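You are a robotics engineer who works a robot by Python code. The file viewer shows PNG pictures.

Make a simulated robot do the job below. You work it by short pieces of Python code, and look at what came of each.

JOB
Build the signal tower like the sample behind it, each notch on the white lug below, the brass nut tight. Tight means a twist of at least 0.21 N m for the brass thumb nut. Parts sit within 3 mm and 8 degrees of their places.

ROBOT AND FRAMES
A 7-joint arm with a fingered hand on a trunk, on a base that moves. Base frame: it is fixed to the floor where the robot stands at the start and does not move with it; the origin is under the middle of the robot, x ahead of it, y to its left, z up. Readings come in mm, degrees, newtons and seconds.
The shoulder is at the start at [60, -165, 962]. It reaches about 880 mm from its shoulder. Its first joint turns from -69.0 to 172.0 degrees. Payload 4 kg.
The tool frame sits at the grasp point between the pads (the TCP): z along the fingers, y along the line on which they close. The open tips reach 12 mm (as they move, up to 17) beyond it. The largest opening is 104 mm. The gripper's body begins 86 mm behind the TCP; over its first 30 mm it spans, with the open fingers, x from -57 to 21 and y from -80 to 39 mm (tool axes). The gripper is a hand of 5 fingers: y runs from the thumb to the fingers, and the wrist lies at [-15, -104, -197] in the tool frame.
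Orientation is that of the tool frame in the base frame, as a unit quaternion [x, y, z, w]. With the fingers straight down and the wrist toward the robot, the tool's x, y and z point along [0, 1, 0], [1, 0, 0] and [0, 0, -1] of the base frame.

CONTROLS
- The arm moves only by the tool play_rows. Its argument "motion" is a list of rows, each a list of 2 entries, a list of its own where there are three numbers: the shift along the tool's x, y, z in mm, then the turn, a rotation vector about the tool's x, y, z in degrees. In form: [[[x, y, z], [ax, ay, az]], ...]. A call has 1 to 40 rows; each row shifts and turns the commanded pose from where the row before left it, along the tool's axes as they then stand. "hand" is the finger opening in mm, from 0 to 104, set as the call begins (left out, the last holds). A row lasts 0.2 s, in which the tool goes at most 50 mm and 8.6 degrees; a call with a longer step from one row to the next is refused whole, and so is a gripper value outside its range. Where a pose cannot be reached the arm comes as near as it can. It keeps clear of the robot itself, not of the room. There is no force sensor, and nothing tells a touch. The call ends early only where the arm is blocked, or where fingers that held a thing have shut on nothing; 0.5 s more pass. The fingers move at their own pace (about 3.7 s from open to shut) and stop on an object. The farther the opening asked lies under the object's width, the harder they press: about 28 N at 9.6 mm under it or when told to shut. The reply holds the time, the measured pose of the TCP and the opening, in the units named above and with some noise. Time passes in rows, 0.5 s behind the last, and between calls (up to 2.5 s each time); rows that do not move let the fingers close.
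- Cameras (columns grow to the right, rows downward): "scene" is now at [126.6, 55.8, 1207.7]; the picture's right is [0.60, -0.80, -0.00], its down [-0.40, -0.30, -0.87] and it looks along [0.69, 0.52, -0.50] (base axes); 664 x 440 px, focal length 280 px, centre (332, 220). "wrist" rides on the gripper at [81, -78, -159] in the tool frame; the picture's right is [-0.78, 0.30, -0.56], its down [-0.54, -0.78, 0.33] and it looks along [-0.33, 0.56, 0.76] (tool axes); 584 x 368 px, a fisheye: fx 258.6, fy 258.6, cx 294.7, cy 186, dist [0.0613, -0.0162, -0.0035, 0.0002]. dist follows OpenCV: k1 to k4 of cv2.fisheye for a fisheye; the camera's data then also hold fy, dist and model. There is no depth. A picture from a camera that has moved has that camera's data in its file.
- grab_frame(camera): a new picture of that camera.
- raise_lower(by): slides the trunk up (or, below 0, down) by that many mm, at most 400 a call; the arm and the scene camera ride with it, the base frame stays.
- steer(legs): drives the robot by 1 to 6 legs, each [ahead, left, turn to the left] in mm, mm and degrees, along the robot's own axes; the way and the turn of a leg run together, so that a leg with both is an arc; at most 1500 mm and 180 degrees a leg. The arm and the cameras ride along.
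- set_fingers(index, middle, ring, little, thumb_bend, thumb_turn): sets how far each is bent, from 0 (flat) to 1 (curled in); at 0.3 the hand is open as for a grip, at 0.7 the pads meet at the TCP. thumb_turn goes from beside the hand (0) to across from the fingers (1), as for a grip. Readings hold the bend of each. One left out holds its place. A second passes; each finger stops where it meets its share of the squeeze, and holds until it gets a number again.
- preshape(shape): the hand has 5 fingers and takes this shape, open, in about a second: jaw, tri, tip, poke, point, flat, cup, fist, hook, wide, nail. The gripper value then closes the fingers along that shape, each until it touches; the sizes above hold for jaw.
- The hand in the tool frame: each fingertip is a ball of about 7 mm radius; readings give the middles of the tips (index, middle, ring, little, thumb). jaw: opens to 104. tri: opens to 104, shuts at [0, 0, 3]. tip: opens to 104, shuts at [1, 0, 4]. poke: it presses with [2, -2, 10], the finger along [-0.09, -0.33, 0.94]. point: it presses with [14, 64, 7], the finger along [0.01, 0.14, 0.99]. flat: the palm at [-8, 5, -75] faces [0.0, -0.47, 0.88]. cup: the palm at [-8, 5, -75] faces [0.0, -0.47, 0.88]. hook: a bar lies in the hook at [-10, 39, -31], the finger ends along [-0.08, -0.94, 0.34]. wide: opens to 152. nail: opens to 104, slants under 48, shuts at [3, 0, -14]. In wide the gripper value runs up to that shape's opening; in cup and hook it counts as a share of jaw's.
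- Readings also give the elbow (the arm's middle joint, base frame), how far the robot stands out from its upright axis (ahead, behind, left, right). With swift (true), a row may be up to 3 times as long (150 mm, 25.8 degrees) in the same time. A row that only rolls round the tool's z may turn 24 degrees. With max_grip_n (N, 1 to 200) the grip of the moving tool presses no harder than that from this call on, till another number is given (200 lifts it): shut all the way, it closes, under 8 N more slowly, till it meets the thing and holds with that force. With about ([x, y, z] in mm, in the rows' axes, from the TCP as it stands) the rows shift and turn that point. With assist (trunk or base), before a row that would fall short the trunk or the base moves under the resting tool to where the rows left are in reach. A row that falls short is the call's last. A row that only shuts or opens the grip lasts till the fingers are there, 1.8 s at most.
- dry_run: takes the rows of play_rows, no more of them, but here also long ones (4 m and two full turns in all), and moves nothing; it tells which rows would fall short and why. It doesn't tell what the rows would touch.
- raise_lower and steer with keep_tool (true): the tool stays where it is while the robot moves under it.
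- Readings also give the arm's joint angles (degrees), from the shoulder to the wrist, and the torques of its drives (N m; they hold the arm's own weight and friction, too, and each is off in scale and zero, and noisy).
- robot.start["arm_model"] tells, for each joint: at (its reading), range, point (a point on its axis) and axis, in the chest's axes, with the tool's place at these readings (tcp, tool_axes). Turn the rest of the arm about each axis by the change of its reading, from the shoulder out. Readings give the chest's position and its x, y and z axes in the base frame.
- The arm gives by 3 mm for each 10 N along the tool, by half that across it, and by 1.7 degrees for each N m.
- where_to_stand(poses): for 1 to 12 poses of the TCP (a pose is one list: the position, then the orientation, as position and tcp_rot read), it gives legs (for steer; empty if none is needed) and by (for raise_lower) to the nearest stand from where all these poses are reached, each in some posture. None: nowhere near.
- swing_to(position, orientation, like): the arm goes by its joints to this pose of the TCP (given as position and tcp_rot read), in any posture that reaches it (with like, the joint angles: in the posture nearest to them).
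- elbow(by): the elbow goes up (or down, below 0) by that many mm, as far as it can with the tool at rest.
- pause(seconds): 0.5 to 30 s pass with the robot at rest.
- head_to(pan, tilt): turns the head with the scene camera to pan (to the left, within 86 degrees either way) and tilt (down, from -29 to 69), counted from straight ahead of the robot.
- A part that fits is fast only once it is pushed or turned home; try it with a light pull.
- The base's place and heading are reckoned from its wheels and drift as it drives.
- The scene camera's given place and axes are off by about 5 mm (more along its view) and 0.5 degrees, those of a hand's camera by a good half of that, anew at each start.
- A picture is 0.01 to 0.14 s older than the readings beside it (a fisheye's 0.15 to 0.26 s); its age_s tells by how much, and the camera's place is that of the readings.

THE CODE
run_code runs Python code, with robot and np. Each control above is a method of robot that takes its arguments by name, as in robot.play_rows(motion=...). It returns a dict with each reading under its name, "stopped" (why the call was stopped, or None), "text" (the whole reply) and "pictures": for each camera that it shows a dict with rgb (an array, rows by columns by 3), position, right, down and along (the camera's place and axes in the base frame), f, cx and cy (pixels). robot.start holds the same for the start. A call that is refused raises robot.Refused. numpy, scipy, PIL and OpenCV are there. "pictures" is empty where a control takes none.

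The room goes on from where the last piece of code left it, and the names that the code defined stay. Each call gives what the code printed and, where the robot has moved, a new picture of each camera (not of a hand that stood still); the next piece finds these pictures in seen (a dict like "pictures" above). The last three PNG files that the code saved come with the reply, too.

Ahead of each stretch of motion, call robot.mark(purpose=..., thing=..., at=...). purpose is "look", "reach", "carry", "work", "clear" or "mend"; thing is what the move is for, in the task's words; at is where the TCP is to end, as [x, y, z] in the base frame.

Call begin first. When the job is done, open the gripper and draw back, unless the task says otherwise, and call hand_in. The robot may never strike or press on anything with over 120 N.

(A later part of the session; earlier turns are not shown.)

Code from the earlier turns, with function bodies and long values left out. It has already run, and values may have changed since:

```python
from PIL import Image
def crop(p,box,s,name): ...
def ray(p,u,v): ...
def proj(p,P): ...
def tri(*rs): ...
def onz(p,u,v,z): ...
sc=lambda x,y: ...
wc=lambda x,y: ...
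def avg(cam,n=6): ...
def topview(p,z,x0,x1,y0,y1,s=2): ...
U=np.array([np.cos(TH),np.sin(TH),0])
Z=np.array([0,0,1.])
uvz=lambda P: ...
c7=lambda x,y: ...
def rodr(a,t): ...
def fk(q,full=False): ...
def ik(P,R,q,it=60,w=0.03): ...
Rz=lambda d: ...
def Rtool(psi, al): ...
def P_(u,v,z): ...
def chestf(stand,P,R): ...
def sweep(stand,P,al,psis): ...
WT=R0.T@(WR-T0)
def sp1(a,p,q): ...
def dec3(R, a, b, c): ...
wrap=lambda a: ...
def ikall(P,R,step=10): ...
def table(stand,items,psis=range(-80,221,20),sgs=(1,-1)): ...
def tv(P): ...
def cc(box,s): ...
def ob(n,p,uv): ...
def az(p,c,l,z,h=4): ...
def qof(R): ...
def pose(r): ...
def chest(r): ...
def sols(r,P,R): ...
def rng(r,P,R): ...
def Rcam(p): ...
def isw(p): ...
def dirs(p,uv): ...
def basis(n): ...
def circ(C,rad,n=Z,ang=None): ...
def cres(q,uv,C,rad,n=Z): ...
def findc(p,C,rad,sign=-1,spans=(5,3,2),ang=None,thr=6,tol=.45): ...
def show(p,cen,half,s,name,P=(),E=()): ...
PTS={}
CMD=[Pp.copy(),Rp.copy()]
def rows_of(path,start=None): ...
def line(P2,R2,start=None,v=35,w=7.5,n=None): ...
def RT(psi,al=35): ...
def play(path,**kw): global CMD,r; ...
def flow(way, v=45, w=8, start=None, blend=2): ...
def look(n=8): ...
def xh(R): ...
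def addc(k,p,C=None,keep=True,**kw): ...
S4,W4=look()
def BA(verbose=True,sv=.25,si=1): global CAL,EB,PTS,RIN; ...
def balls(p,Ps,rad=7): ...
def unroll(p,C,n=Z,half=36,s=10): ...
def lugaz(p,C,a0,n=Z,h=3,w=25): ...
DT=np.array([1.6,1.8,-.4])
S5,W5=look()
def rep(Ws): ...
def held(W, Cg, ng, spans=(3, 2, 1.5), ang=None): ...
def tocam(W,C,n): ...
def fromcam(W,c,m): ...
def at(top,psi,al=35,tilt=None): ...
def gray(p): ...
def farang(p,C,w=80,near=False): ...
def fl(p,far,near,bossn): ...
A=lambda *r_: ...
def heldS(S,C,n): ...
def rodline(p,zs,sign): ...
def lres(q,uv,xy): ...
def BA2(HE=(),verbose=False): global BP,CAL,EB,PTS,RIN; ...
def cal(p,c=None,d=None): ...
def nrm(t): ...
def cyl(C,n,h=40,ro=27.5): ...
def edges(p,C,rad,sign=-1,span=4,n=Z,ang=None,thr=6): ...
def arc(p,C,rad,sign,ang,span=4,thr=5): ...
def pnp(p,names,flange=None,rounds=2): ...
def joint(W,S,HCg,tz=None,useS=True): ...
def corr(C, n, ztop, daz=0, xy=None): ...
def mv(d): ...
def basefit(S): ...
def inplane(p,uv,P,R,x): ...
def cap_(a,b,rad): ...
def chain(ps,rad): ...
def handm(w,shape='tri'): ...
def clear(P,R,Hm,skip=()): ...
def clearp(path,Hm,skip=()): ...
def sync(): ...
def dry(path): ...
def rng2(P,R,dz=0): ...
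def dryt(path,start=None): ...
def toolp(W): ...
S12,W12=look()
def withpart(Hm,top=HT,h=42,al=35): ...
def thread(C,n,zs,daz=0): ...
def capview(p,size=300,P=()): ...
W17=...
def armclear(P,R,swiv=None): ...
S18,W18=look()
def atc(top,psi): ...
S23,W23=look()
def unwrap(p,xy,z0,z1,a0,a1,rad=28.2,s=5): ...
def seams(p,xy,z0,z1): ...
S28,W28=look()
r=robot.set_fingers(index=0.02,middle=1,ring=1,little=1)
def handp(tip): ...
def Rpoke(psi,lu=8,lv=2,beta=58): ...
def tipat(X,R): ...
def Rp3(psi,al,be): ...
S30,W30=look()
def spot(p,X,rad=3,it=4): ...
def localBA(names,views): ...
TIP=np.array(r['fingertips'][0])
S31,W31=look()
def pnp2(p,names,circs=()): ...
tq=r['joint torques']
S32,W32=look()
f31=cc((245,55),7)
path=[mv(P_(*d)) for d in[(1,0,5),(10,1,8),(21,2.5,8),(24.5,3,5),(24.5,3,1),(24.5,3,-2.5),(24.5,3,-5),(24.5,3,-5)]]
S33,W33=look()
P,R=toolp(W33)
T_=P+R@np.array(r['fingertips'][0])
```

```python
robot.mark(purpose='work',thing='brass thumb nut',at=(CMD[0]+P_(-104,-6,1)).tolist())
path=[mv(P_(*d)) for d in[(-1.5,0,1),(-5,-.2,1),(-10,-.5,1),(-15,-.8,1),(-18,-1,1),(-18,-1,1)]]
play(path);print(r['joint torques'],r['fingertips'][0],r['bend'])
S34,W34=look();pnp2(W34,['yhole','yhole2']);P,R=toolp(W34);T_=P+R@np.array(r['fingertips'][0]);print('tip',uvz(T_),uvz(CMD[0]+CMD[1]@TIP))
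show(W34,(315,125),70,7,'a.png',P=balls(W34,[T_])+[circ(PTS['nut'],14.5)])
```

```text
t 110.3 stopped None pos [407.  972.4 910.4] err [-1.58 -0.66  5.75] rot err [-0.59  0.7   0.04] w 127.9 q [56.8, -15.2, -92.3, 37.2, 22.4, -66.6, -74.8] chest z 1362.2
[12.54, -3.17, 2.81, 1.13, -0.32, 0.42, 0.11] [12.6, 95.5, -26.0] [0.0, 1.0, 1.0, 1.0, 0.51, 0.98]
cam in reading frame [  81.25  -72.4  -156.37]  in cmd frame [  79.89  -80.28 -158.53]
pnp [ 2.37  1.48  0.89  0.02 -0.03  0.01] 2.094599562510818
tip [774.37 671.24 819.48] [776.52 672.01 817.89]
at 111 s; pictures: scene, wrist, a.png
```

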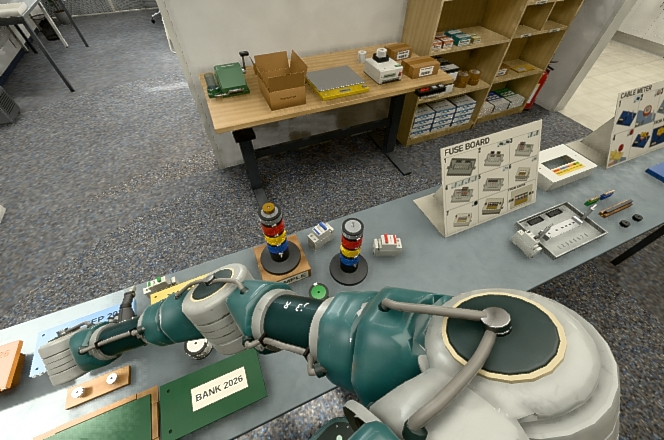

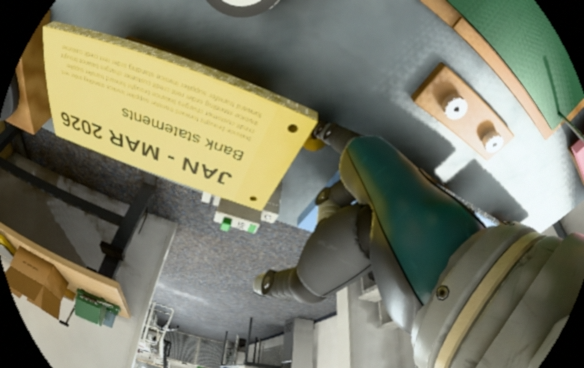

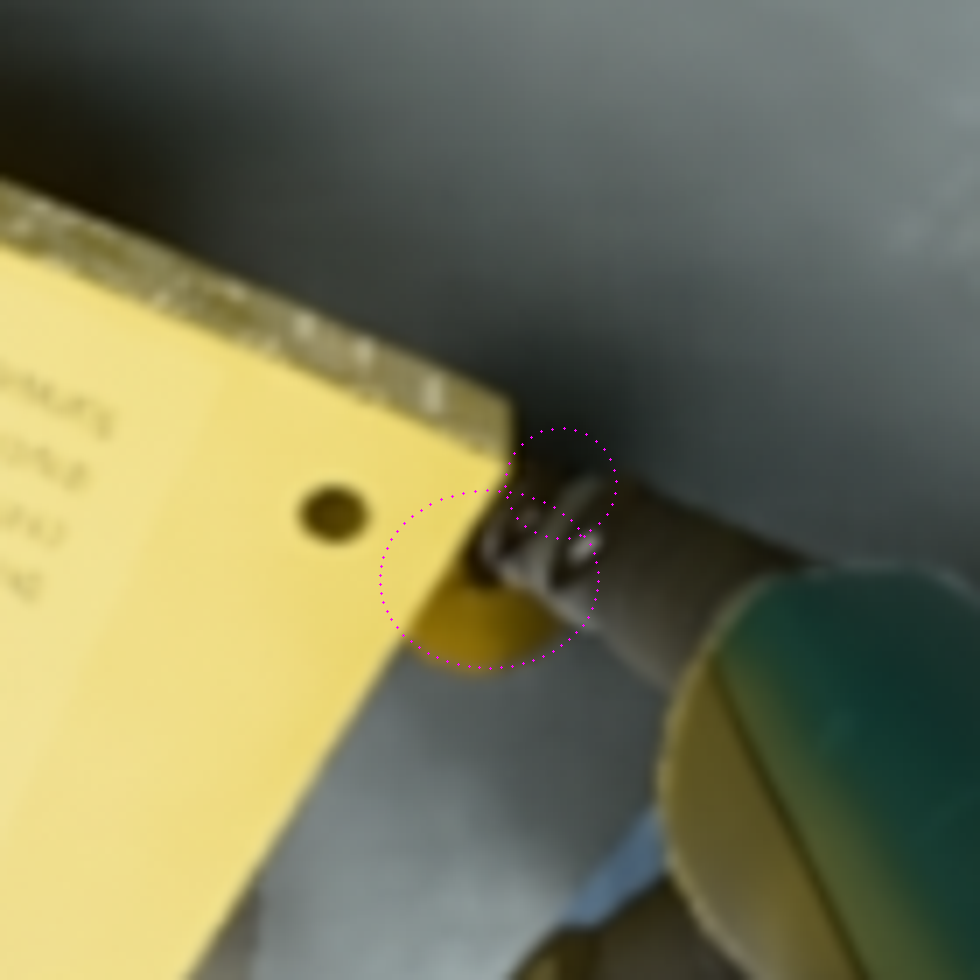

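```python
S35,W35=look();pnp2(W35,['yhole','yhole2']);P,R=toolp(W35);T_=P+R@np.array(r['fingertips'][0]);print('tip',uvz(T_),W35['age_s'])
a=show(W35,(315,130),45,8,None,P=balls(W35,[T_])+[circ(PTS['nut'],14.5)]);b=show(W32,(315,130),45,8,None,P=[circ(PTS['nut'],14.5)])
Image.fromarray((255*(np.hstack([a,b])/255.)**.6).astype(np.uint8)).save('a.png')
```

```text
cam in reading frame [  81.25  -72.4  -156.37]  in cmd frame [  79.89  -80.28 -158.53]
pnp [ 2.37  1.48  0.88  0.02 -0.03  0.01] 2.0970371712822558
tip [774.37 671.24 819.47] 0.171
at 111 s; pictures: a.png
```

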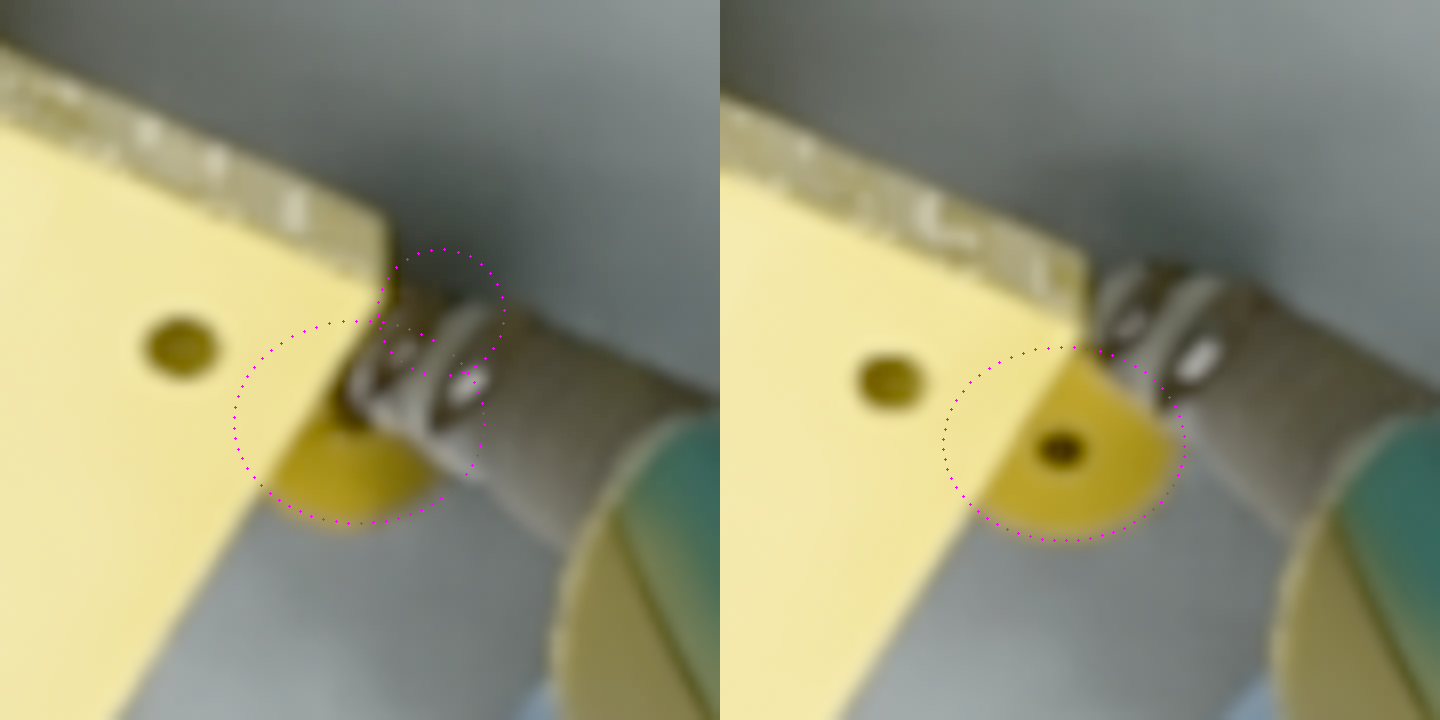

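```python
r=robot.pause(seconds=0.6);print(r['time'],r['position'],r['joint torques'],r['fingertips'][0])
S35,W35=look();pnp2(W35,['yhole','yhole2']);P,R=toolp(W35);T_=P+R@np.array(r['fingertips'][0]);print('tip',uvz(T_),W35['age_s'])
a=show(W35,(305,140),80,6,None,P=balls(W35,[T_])+[circ(PTS['nut'],14.5)])
Image.fromarray((255*(a/255.)**.7).astype(np.uint8)).save('a.png');show(S35,PTS['nut'],60,8,'b.png')
```

```text
111.5 [409.7, 973.2, 905.5] [16.41, -5.63, 3.57, 2.15, -0.63, -0.09, 0.02] [11.0, 95.2, -23.0]
cam in reading frame [  81.77  -78.12 -158.46]  in cmd frame [  80.5   -79.76 -158.04]
pnp [ 1.1   1.44  1.02  0.03 -0.03  0.03] 1.1428724390894984
tip [778.06 672.22 819.34] 0.174
at 112 s; pictures: scene, wrist, a.png, b.png
```

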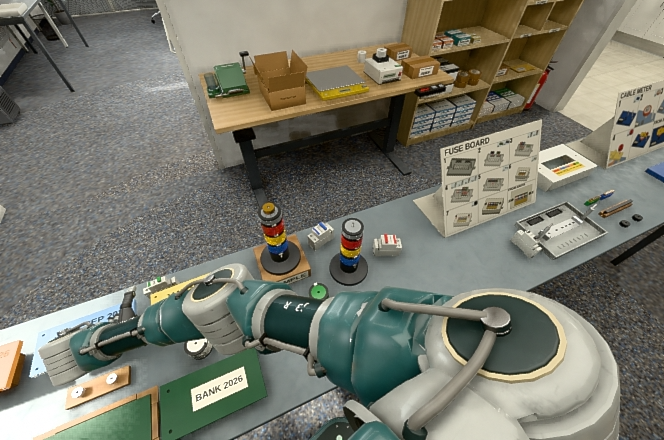

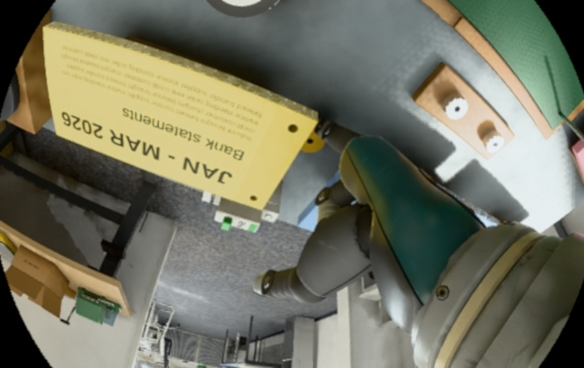

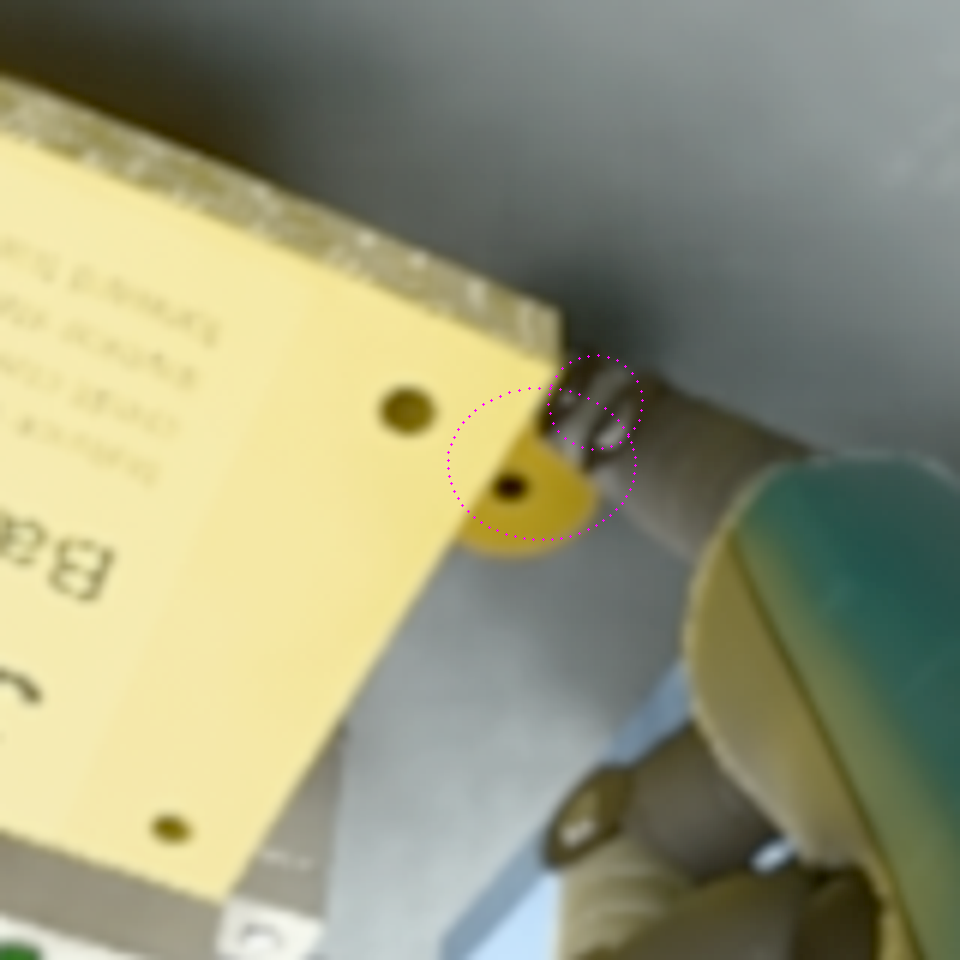

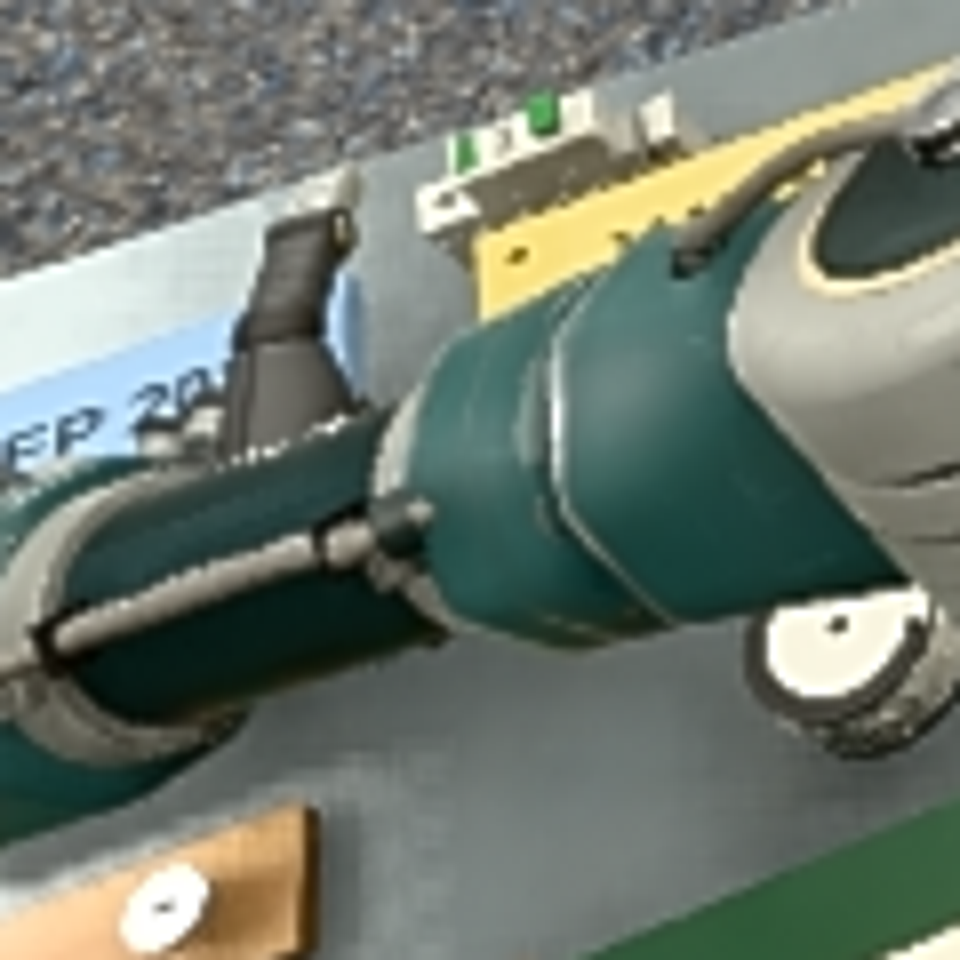

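```python
TIP=np.array(r['fingertips'][0])
def handp(tip):
    tip=np.array(tip,float);S=chain([tip,(9,25,-76)],9.5)[2:]
    S+=chain([(-9.7,-7,-57),(-9,-8,-36),(-9,21,-35),(-9,31,-78)],10)+chain([(-25,-9,-62),(-26,-6,-40),(-26,20,-38),(-26,28,-78)],10)+chain([(-36,-10,-67),(-41,-5,-45),(-44,15,-44),(-45,22,-80)],10)
    h=44;S+=chain([(0,-h,3),(0,-h-3,-17)],9)+chain([(0,-h-3,-17),(2,-h*.6-15,-45)],11)+chain([(2,-h*.6-15,-45),(2,-32,-95)],15)
    for x in(5,-17,-40): S+=chain([(x,20,-85),(x*.7-5,-40,-125)],18)
    S+=chain([(-15,-50,-128),(-15,-104,-197)],38)+chain([(20,-78,-159),(81,-78,-159)],22)
    return np.array(S)-np.r_[DT*.6,0]
Hp=handp(TIP)
def tipat(X,R): return (np.array(X)-R@TIP,R)
f35=cc((225,60),6);N1=onz(cal(W35),*f35(510,487),818);print('nut',uvz(N1))
for al,be in[(-7,76),(-7,68),(-10,68),(-10,64)]:
    R=Rp3(172,al,be);P,_=tipat(P_(827,669.5,815),R);print(al,be,clear(P,R,Hp[:14])[:2],clear(P,R,Hp[14:])[:2],rng2(P,R,-110),rng2(P,R,-150))
robot.mark(purpose='mend',thing='brass thumb nut',at=tipat(P_(827,669.5,815),Rp3(172,-8,68))[0].tolist())
play([mv(P_(-1,-.5,6)),mv(P_(-1,-1,15))])
r=robot.raise_lower(by=-125,keep_tool=True);print(r['text'])
```

```text
nut [799.13 669.67 818.  ]
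-7 76 [('ystack', 7.9), ('bstack', 10.8)] [('ystack', 7.8), ('bstack', 8.9)] ..aaaaaaaaaaaaa ..aaaaaaaaaaaaa
-7 68 [('ystack', 6.2), ('table', 11.5)] [('ystack', 6.3), ('bstack', 9.9)] ..aaaaaaaaaaaaa ..aaaaaaaaaaaaa
-10 68 [('ystack', 3.3), ('table', 11.4)] [('ystack', 3.1), ('bstack', 11.9)] ..aaaaaaaaaaaaa ..aaaaaaaaaaaaa
-10 64 [('ystack', 2.5), ('table', 11.6)] [('ystack', 2.5), ('bstack', 10.8)] ..aaaaaaaaaaaaa ..aaaaaaaaaaaaa
t 112.9 stopped None pos [407.3 972.3 919.5] err [-0.88  0.59 -0.15] rot err [-0.34  0.11 -0.18] w 125.4 q [57.5, -13.7, -92.3, 41.4, 21.9, -69.3, -73.7] chest z 1360.9
time: 115.2
position: [407.4, 972.2, 920.5]
tcp_rot: [0.616, -0.493, 0.322, -0.523]
width: 125.4
shape: fingers
bend: [0.02, 1.0, 1.0, 1.0, 0.51, 0.98]
fingertips: [[11.1, 93.9, -21.8], [-9.7, -7.0, -57.2], [-25.4, -8.9, -62.4], [-35.9, -10.3, -67.3], [-0.2, -44.3, 3.0]]
joint angles: [67.5, -6.6, -87.1, 62.5, 28.1, -85.7, -75.7]
joint torques: [17.26, -3.88, 5.48, 2.11, -0.77, 0.07, 0.03]
elbow: [375.2, 621.3, 1111.7]
trunk travel left (down, up): [-731.0, 179.0]
robot x, y, heading: [41.4, 425.6, 46.8]
stands out: [670.0, 240.0, 240.0, 240.0]
chest position: [45.4, 428.2, 1240.0]
chest axes: [[0.6846, 0.729, -0.0031], [-0.729, 0.6846, 0.0003], [0.0023, 0.002, 1.0]]
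head pan, tilt: [-42.1, 50.0]
at 115 s; pictures: scene, wrist
```

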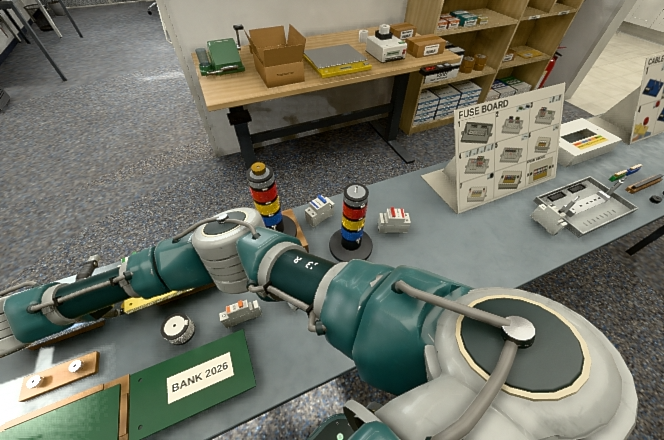

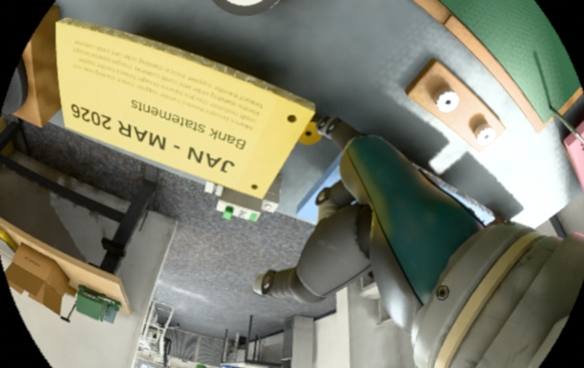

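```python
S36,W36=look();pnp2(W36,['yhole','yhole2']);P,R=toolp(W36);TIP=np.array([11,94.6,-22.4]);N1=onz(cal(W36),*spot(W36,N1,2.5),818);print('nut',uvz(N1),'tip',uvz(P+R@TIP),uvz(pose(r)[0]+pose(r)[1]@TIP),uvz(CMD[0]+CMD[1]@TIP),uvz(sync()-CMD[0]))
off=(P+R@TIP)-(CMD[0]+CMD[1]@TIP);un,vn,_=uvz(N1)
Rk=Rp3(172,-6,68)
way=[tipat(P_(un+30,vn+.5,834)-off,Rk),tipat(P_(un+29,vn+.5,815)-off,Rk)]
path=flow(way,v=16,blend=1);t=dryt(path);c=clearp([(p+off,R_) for p,R_ in path],Hp);print(t,c)
assert t.startswith('every') and c[0][1]>4
play(path+[path[-1]]);print(r['joint torques'],r['fingertips'][0])
def nutlook(guess,names=('yhole','yhole2'),circs=()):
    S,W=look();pnp2(W,list(names),circs);P,R=toolp(W);T_=P+R@TIP;print('tip',uvz(T_),r['fingertips'][0],r['joint torques'])
    a=show(W,(315,115),55,8,None,P=balls(W,[T_])+[circ(guess,14.5),circ(guess,2.5,Z,np.arange(0,360,30))]);Image.fromarray((255*(a/255.)**.6).astype(np.uint8)).save('a.png');return S,W,T_
S37,W37,T37=nutlook(N1)
```

```text
cam in reading frame [  80.57  -78.35 -157.77]  in cmd frame [  78.9   -79.86 -158.5 ]
pnp [ 0.48  0.82  0.9   0.03 -0.02  0.01] 0.4367962215183018
nut [799.   669.83 818.  ] tip [776.16 672.72 834.84] [773.97 671.63 833.67] [774.9  670.85 832.58] [-0.29  0.72  0.7 ]
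every row is in reach [('bstack', 5.6), ('ystack', 8.2), ('table', 11.2), ('gbrk', 25.2), ('bbox', 29.5)]
t 116.9 stopped None pos [ 465.3 1000.5  892.6] err [ 0.74 -1.18 -0.18] rot err [-0.28 -0.18  0.03] w 125.4 q [69.9, -8.7, -86.1, 44.1, 39.6, -72.0, -90.5] chest z 1236.9
[19.25, -2.81, 4.44, 2.42, -0.59, 0.2, 0.08] [11.1, 93.9, -21.8]
cam in reading frame [  81.21  -77.86 -157.88]  in cmd frame [  81.92  -78.18 -157.82]
pnp [ 0.74  1.87  5.79  0.1  -0.07  0.1 ] 10.787636157505977
tip [829.82 668.04 818.08] [11.1, 93.9, -21.8] [19.25, -2.81, 4.44, 2.42, -0.59, 0.2, 0.08]
at 117 s; pictures: scene, wrist, a.png
```

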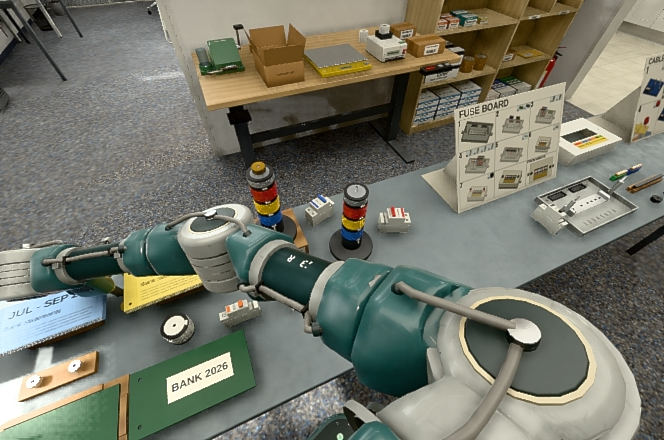

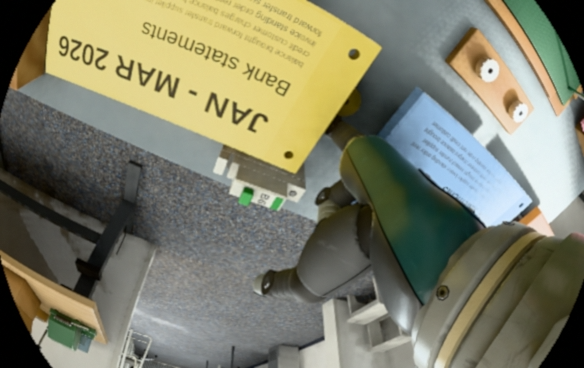

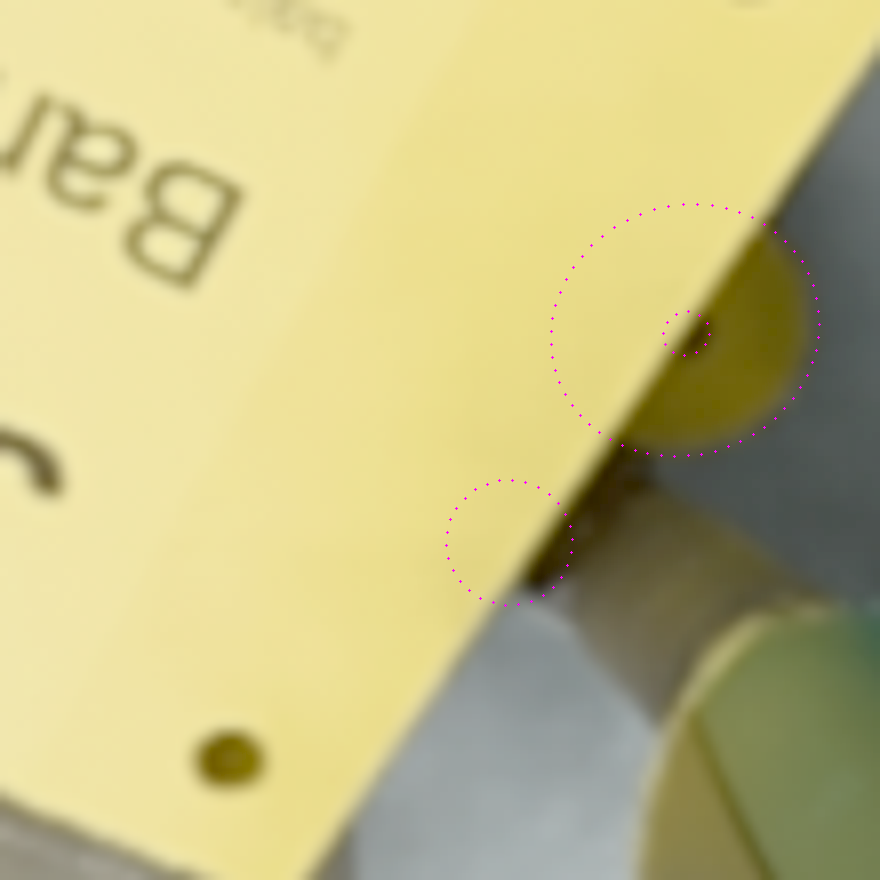

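```python
robot.mark(purpose='work',thing='brass thumb nut',at=(CMD[0]+P_(-115,0,-1.5)).tolist())
path=[mv(P_(d,2.3,-1.5)) for d in(-3,-8,-14,-21,-28,-34,-38,-38)];play(path)
S38,W38,T38=nutlook(N1-U*30)
```

```text
t 119.0 stopped None pos [429.7 984.4 891.7] err [-0.28 -1.35  0.42] rot err [-0.2  -0.35 -0.05] w 125.3 q [68.5, -6.7, -87.0, 54.1, 37.5, -77.3, -84.3] chest z 1236.9
cam in reading frame [  80.56  -78.01 -159.74]  in cmd frame [  80.91  -77.9  -161.17]
pnp [ 2.    2.25  0.54  0.04 -0.03  0.03] 2.3337302814121332
tip [790.14 671.3  812.41] [11.1, 93.9, -21.8] [17.78, -2.98, 5.19, 2.29, -0.5, 0.11, -0.02]
at 119 s; pictures: scene, wrist, a.png
```

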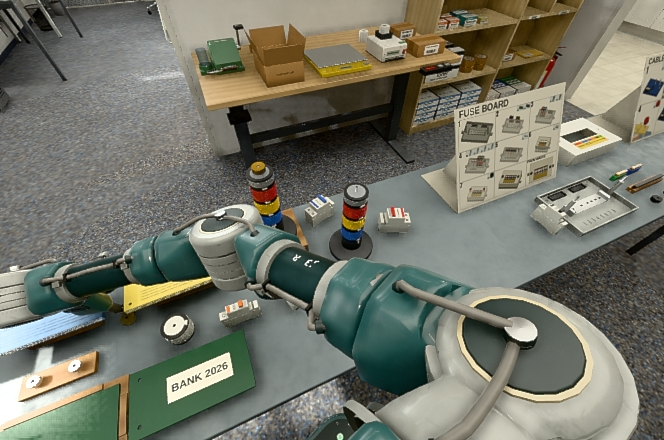

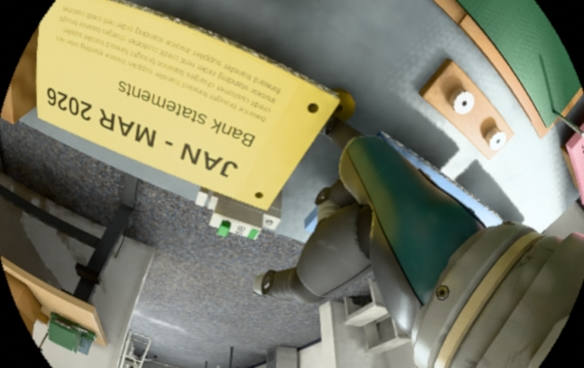

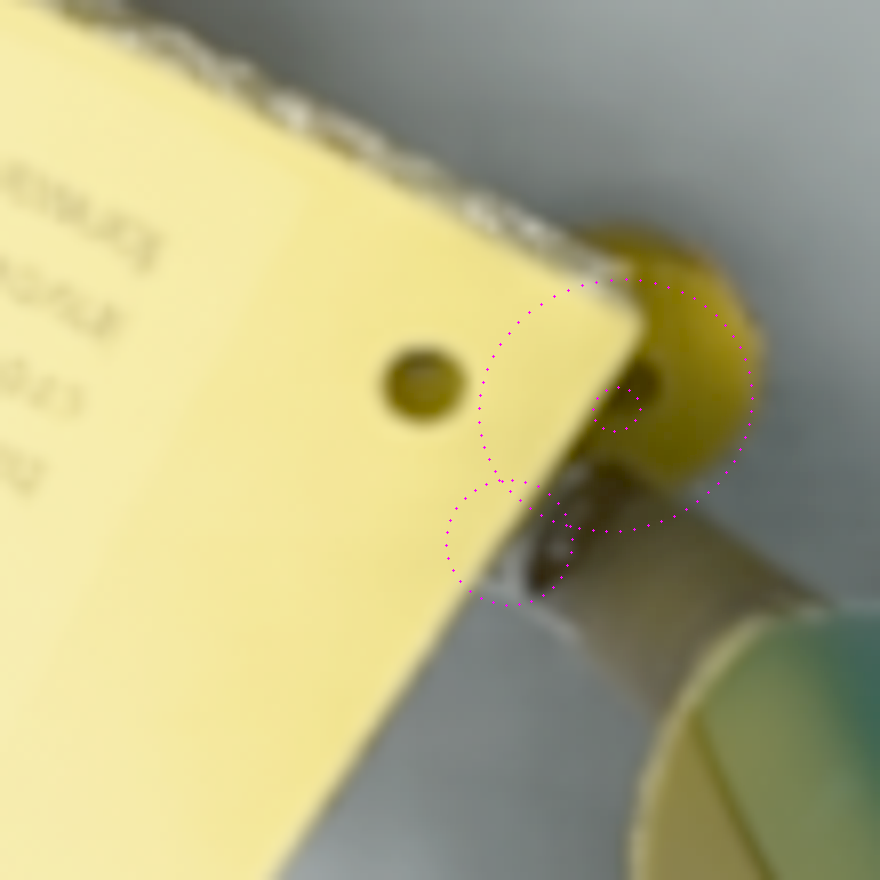

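```python
fn=cc((260,60),8);N2=onz(cal(W38),*fn(635,385),818);print(uvz(N2),uvz(N2-T38))
path=[mv(P_(d,0,0)) for d in(-4,-11,-19,-27,-34,-38,-38)];play(path)
S39,W39,T39=nutlook(N2-U*38)
```

```text
[765.68 669.84 818.  ] [-24.46  -1.46   5.59]
t 120.9 stopped None pos [394.8 970.  890.2] err [-1.7   2.21 -1.08] rot err [-0.2  -0.35 -0.05] w 123.9 q [67.2, -5.9, -87.8, 61.7, 35.9, -82.0, -79.2] chest z 1236.9
cam in reading frame [  81.91  -78.02 -159.  ]  in cmd frame [  78.62  -76.13 -159.82]
pnp [ 1.89  1.39  1.22  0.03 -0.04  0.  ] 1.6664269515680616
tip [752.43 673.26 811.25] [10.7, 93.1, -20.0] [17.8, -3.95, 6.02, 2.25, -0.54, -0.02, -0.04]
at 121 s; pictures: scene, wrist, a.png
```

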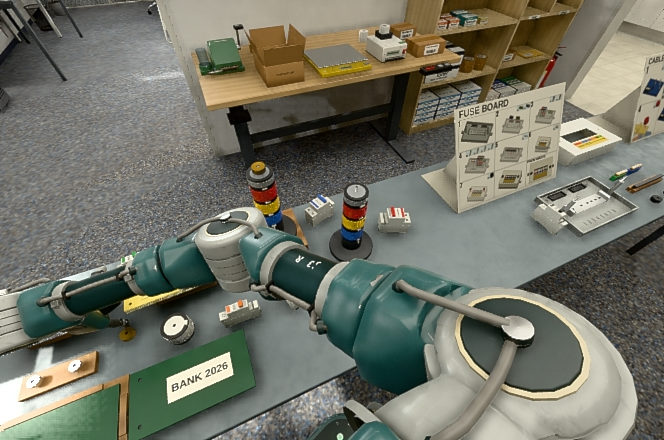

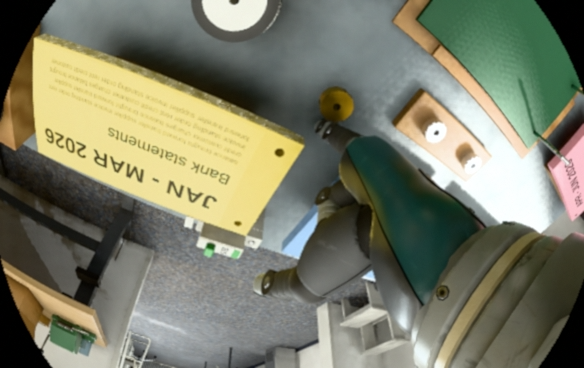

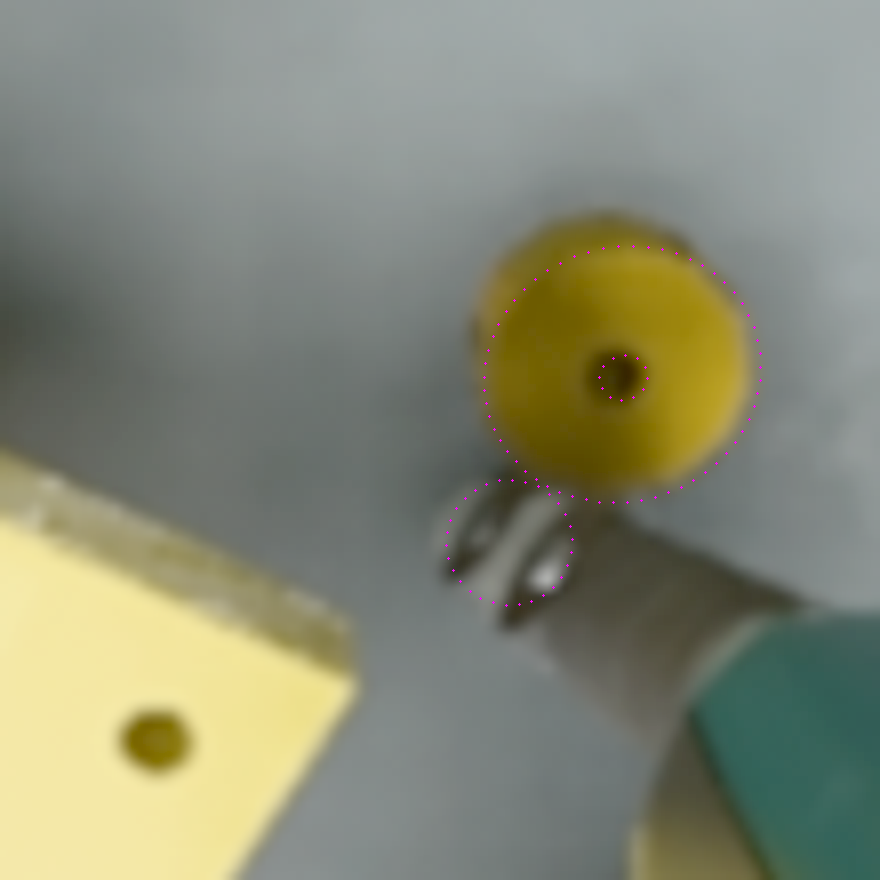

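```python
N3=onz(cal(W39),*fn(615,377),818);print(uvz(N3))
HTn=np.array([1.5,-.3,-3.5])
def atn(top,psi): R=RT(psi,0);return (np.array(top)-R@HTn,R)
for u_ in(705,697,690):
    for ps in(90,110,130,150,170): print(u_,ps,sorted(clear(*atn(P_(u_,667,818),ps),handm(42),('table',))[:2]+clear(*atn(P_(u_,667,840),ps),handm(42),('table',))[:1],key=lambda x:x[1])[:2],rng2(*atn(P_(u_,667,818),ps)))
path=[mv(P_(d,-2,2)) for d in(-3,-9,-16,-23,-29,-33,-33)];play(path)
S40,W40,T40=nutlook(N3-U*33,circs=('white',))
```

```text
[728.07 669.01 818.  ]
705 90 [('bstack', -6.6), ('bstack', -2.5)] ...aaaaaaaaaaaa
705 110 [('bstack', 1.4), ('bstack', 2.3)] ....aaaaaaaaaaa
705 130 [('bstack', 5.1), ('ystack', 7.9)] ....aaaaaaaaaaa
705 150 [('ystack', 0.7), ('ystack', 3.1)] ....aaaaaaaaaaa
705 170 [('ystack', 1.3), ('ystack', 3.6)] ...............
697 90 [('bstack', 1.4), ('bstack', 3.3)] ...aaaaaaaaaaaa
697 110 [('bstack', 8.8), ('bstack', 9.3)] ...aaaaaaaaaaaa
697 130 [('bstack', 13.1), ('board', 14.0)] ....aaaaaaaaaaa
697 150 [('ystack', 8.7), ('board', 8.7)] ....aaaaaaaaaaa
697 170 [('board', 6.0), ('ystack', 7.6)] ...............
690 90 [('bstack', 8.4), ('bstack', 9.7)] ...aaaaaaaaaaaa
690 110 [('strip', 10.5), ('bstack', 15.6)] ...aaaaaaaaaaaa
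690 130 [('board', 7.2), ('strip', 14.6)] ....aaaaaaaaaaa
690 150 [('board', 2.2), ('board', 12.6)] ....aaaaaaaaaaa
690 170 [('board', 0.5), ('board', 12.7)] ...............
t 122.8 stopped None pos [367.5 950.5 893.9] err [-0.86  0.06  0.62] rot err [-0.2  -0.35 -0.05] w 122.2 q [66.3, -4.9, -88.4, 68.8, 34.8, -86.4, -75.0] chest z 1236.9
cam in reading frame [  81.93  -77.44 -157.48]  in cmd frame [  80.75  -77.37 -158.97]
pnp [ 0.55  2.06  1.02  0.16 -0.04 -0.07] 6.125309217094615
tip [719.44 670.34 813.72] [11.2, 90.4, -20.1] [16.99, -3.07, 5.96, 2.44, -0.53, -0.01, 0.01]
at 123 s; pictures: scene, wrist, a.png
```

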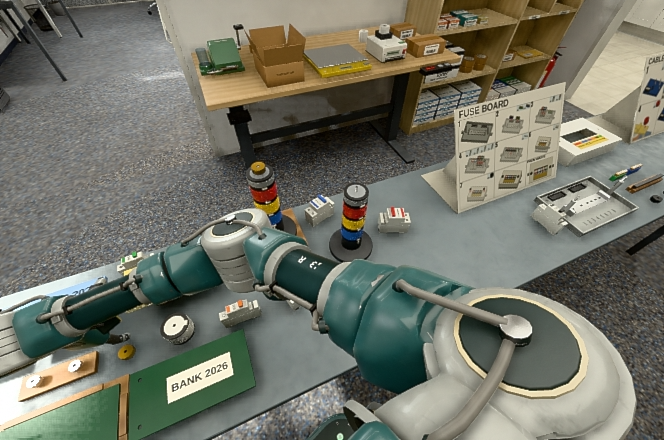

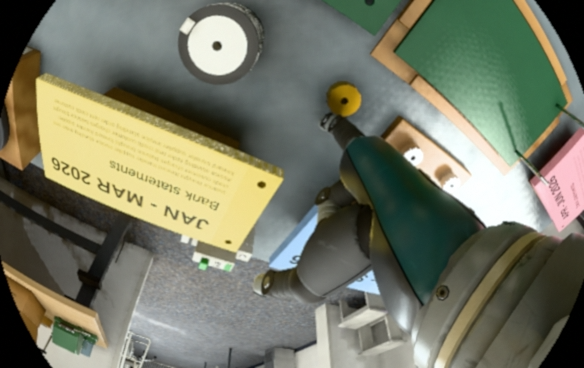

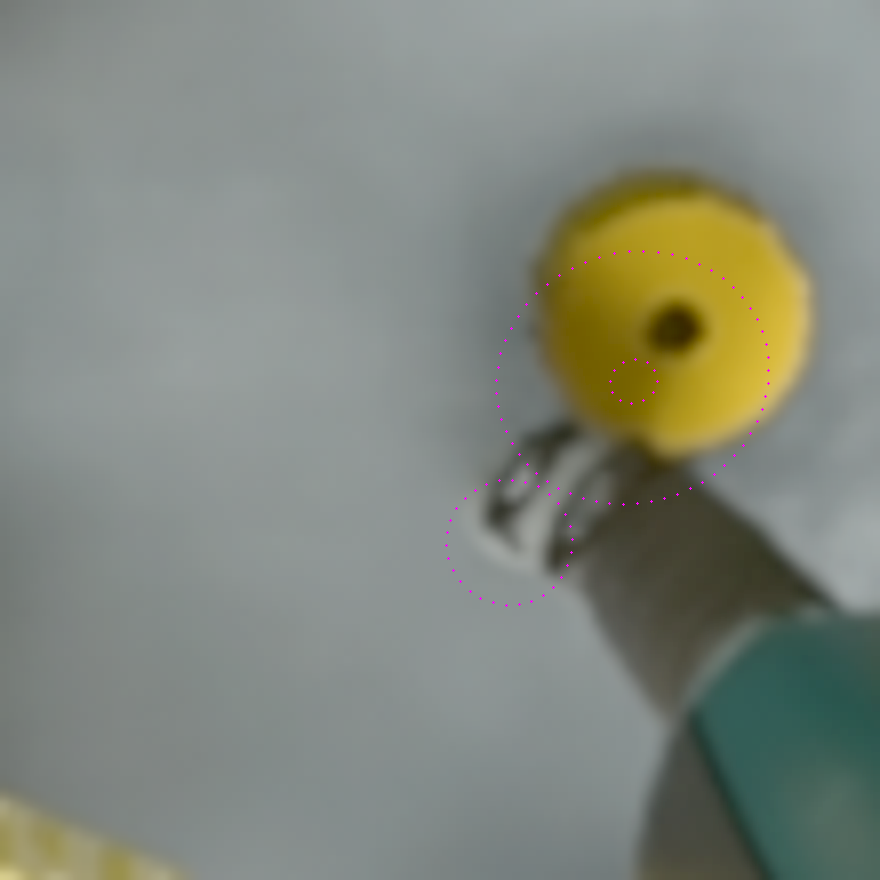

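```python
pnp(S40,['white','scap']);N4,e=tri(ray(cal(W40),*fn(675,328)),ray(cal(S40),*spot(S40,P_(687.5,669.5,818),1.5)));print(uvz(N4),e,uvz(onz(cal(W40),*fn(675,328),818)))
N4=onz(cal(W40),*fn(675,328),817.8)
for ps in(80,90,100,110): print(ps,clear(*atn(N4,ps),handm(44))[:4])
G,Rg=atn(N4,97)
robot.mark(purpose='reach',thing='brass thumb nut',at=G.tolist())
up=mv(P_(5,0,75));w0=up[0]+up[1]@WT;w1=G+Z*70+Rg@WT;way=[mv(P_(5,0,12)),up]
for s_ in np.linspace(0,1,5)[1:]:
    R=Rp3(172-75*s_,-6*(1-s_),68*(1-s_));way.append((w0+(w1-w0)*s_+Z*15*np.sin(np.pi*s_)-R@WT,R))
path=flow(way,w=8.4);t=dryt(path+[(G,Rg)]);c=clearp(path[1:],Hp);c2=[clear(*p,handm(44))[0][1] for p in path];print(len(path),t,c,c2)
assert t.startswith('every') and c[0][1]>5 and min(c2[1:])>8
play(path+[path[-1]],hand=44);print(r['shape'],r['bend'],r['fingertips'])
S41,W41=look();crop(W41,(0,0,584,368),2,'a.png')
```

```text
pnp False [-0.04 -0.02  0.06 -0.    0.    0.01] rms px 0.13
[687.96 669.23 817.46] [0.1, 0.1] [687.81 669.1  818.  ]
80 [('table', 0.7), ('bstack', 7.7), ('strip', 10.0), ('ystack', 13.9)]
90 [('table', 0.7), ('strip', 8.1), ('bstack', 10.4), ('wnut', 13.4)]
100 [('table', 0.7), ('strip', 7.3), ('wnut', 13.2), ('bstack', 14.8)]
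110 [('table', 0.7), ('strip', 7.7), ('board', 13.2), ('wnut', 16.6)]
16 every row is in reach [('bstack', 22.7), ('table', 22.8), ('ystack', 24.0), ('folder', 35.6), ('white', 36.2)] [-0.8, 18.1, 42.6, 41.0, 32.3, 30.2, 36.8, 38.4, 39.3, 45.8, 40.9, 39.6, 40.5, 45.1, 47.1, 46.1]
t 127.2 stopped None pos [290.3 915.4 885.9] err [-0.74 -0.5   1.6 ] rot err [-0.25  0.04 -0.18] w 43.9 q [50.3, 9.0, -58.1, 81.1, 60.8, -68.6, -24.0] chest z 1236.8
tri [0.53, 0.53, 0.95, 0.96, 0.53, 1.0] [[8.4, 29.4, 4.7], [-9.5, 28.4, 4.2], [-24.7, -6.6, -54.7], [-37.0, -9.9, -62.3], [0.0, -29.7, 3.4]]
cam in reading frame [  79.35  -78.36 -159.8 ]  in cmd frame [  79.99  -77.58 -161.9 ]
at 127 s; pictures: scene, wrist, a.png
```

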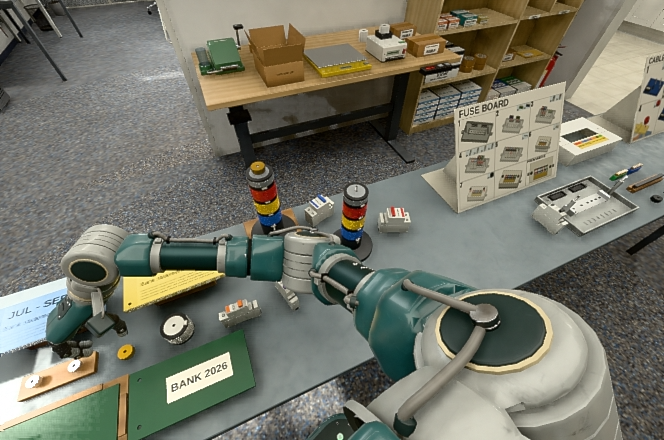

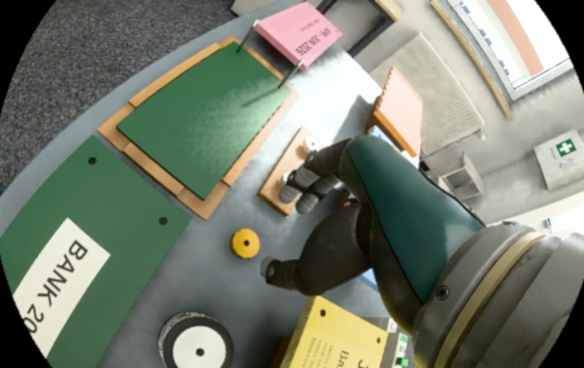

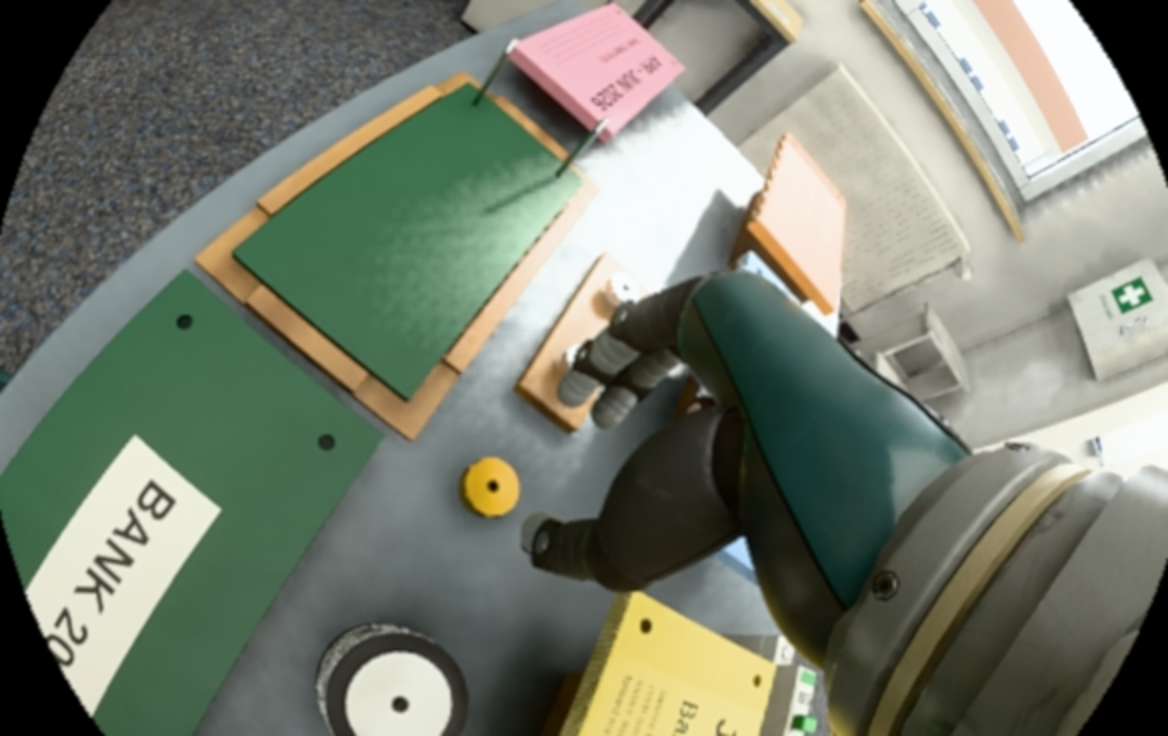

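```python
PTS['nut2']=N4;pnp2(W41,['yhole','yhole2'],('white',));pnp(S41,['white','scap'])
N5,e=tri(ray(cal(W41),*spot(W41,N4,2.5)),ray(cal(W40),*spot(W40,N4,2.5)),ray(cal(S41),*spot(S41,N4,1.5)));print(uvz(N5),e)
P,R=toolp(W41);print(P-CMD[0]);off=((P-CMD[0])+(pose(r)[0]-CMD[0]))/2*.8
HTn=np.array([1.0,-.3,-1.7]);G,Rg=atn(N5,97);G=G-off
path=flow([(G+Z*30,Rg),(G,Rg)],v=22);print(dryt(path),clearp([(p+off,R_) for p,R_ in path],handm(44)));play(path+[path[-1]])
S42,W42=look();PTS['nut2']=N5;pnp2(W42,['nut2']);P,R=toolp(W42);print(R.T@(N5-P),r['joint torques'])
show(W42,(285,230),55,8,'a.png',P=balls(W42,P+(np.array(r['fingertips'])[[0,1,4]]+DT)@R.T)+[circ(N5,14),circ(N5-Z*12,14)]);show(S42,N5,40,10,'b.png')
```

```text
pnp [ 1.13  0.2  -2.47 -0.01  0.01  0.08] 3.923323900930348
pnp False [-0.01 -0.04  0.05  0.   -0.   -0.01] rms px 0.1
[688.22 669.65 816.94] [0.2, 0.2, 0.1]
[1.89 1.23 0.52]
every row is in reach [('table', 1.6), ('strip', 7.6), ('wnut', 12.9), ('bstack', 13.5), ('ystack', 18.8)]
t 128.9 stopped None pos [290.5 915.6 816.8] err [ 0.23 -0.31  2.41] rot err [-0.25  0.04 -0.18] w 43.9 q [45.6, 7.5, -59.9, 73.5, 59.3, -61.3, -30.3] chest z 1236.8
cam in reading frame [  81.32  -77.69 -156.1 ]  in cmd frame [  81.06  -77.32 -159.01]
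pnp [-0.21  2.07  1.36  0.05  0.    0.01] 1.489233539851312
[ 1.61 -2.56 -1.19] [15.49, -3.05, 5.23, 5.49, 0.31, 0.76, -0.04]
at 129 s; pictures: scene, wrist, a.png, b.png
```

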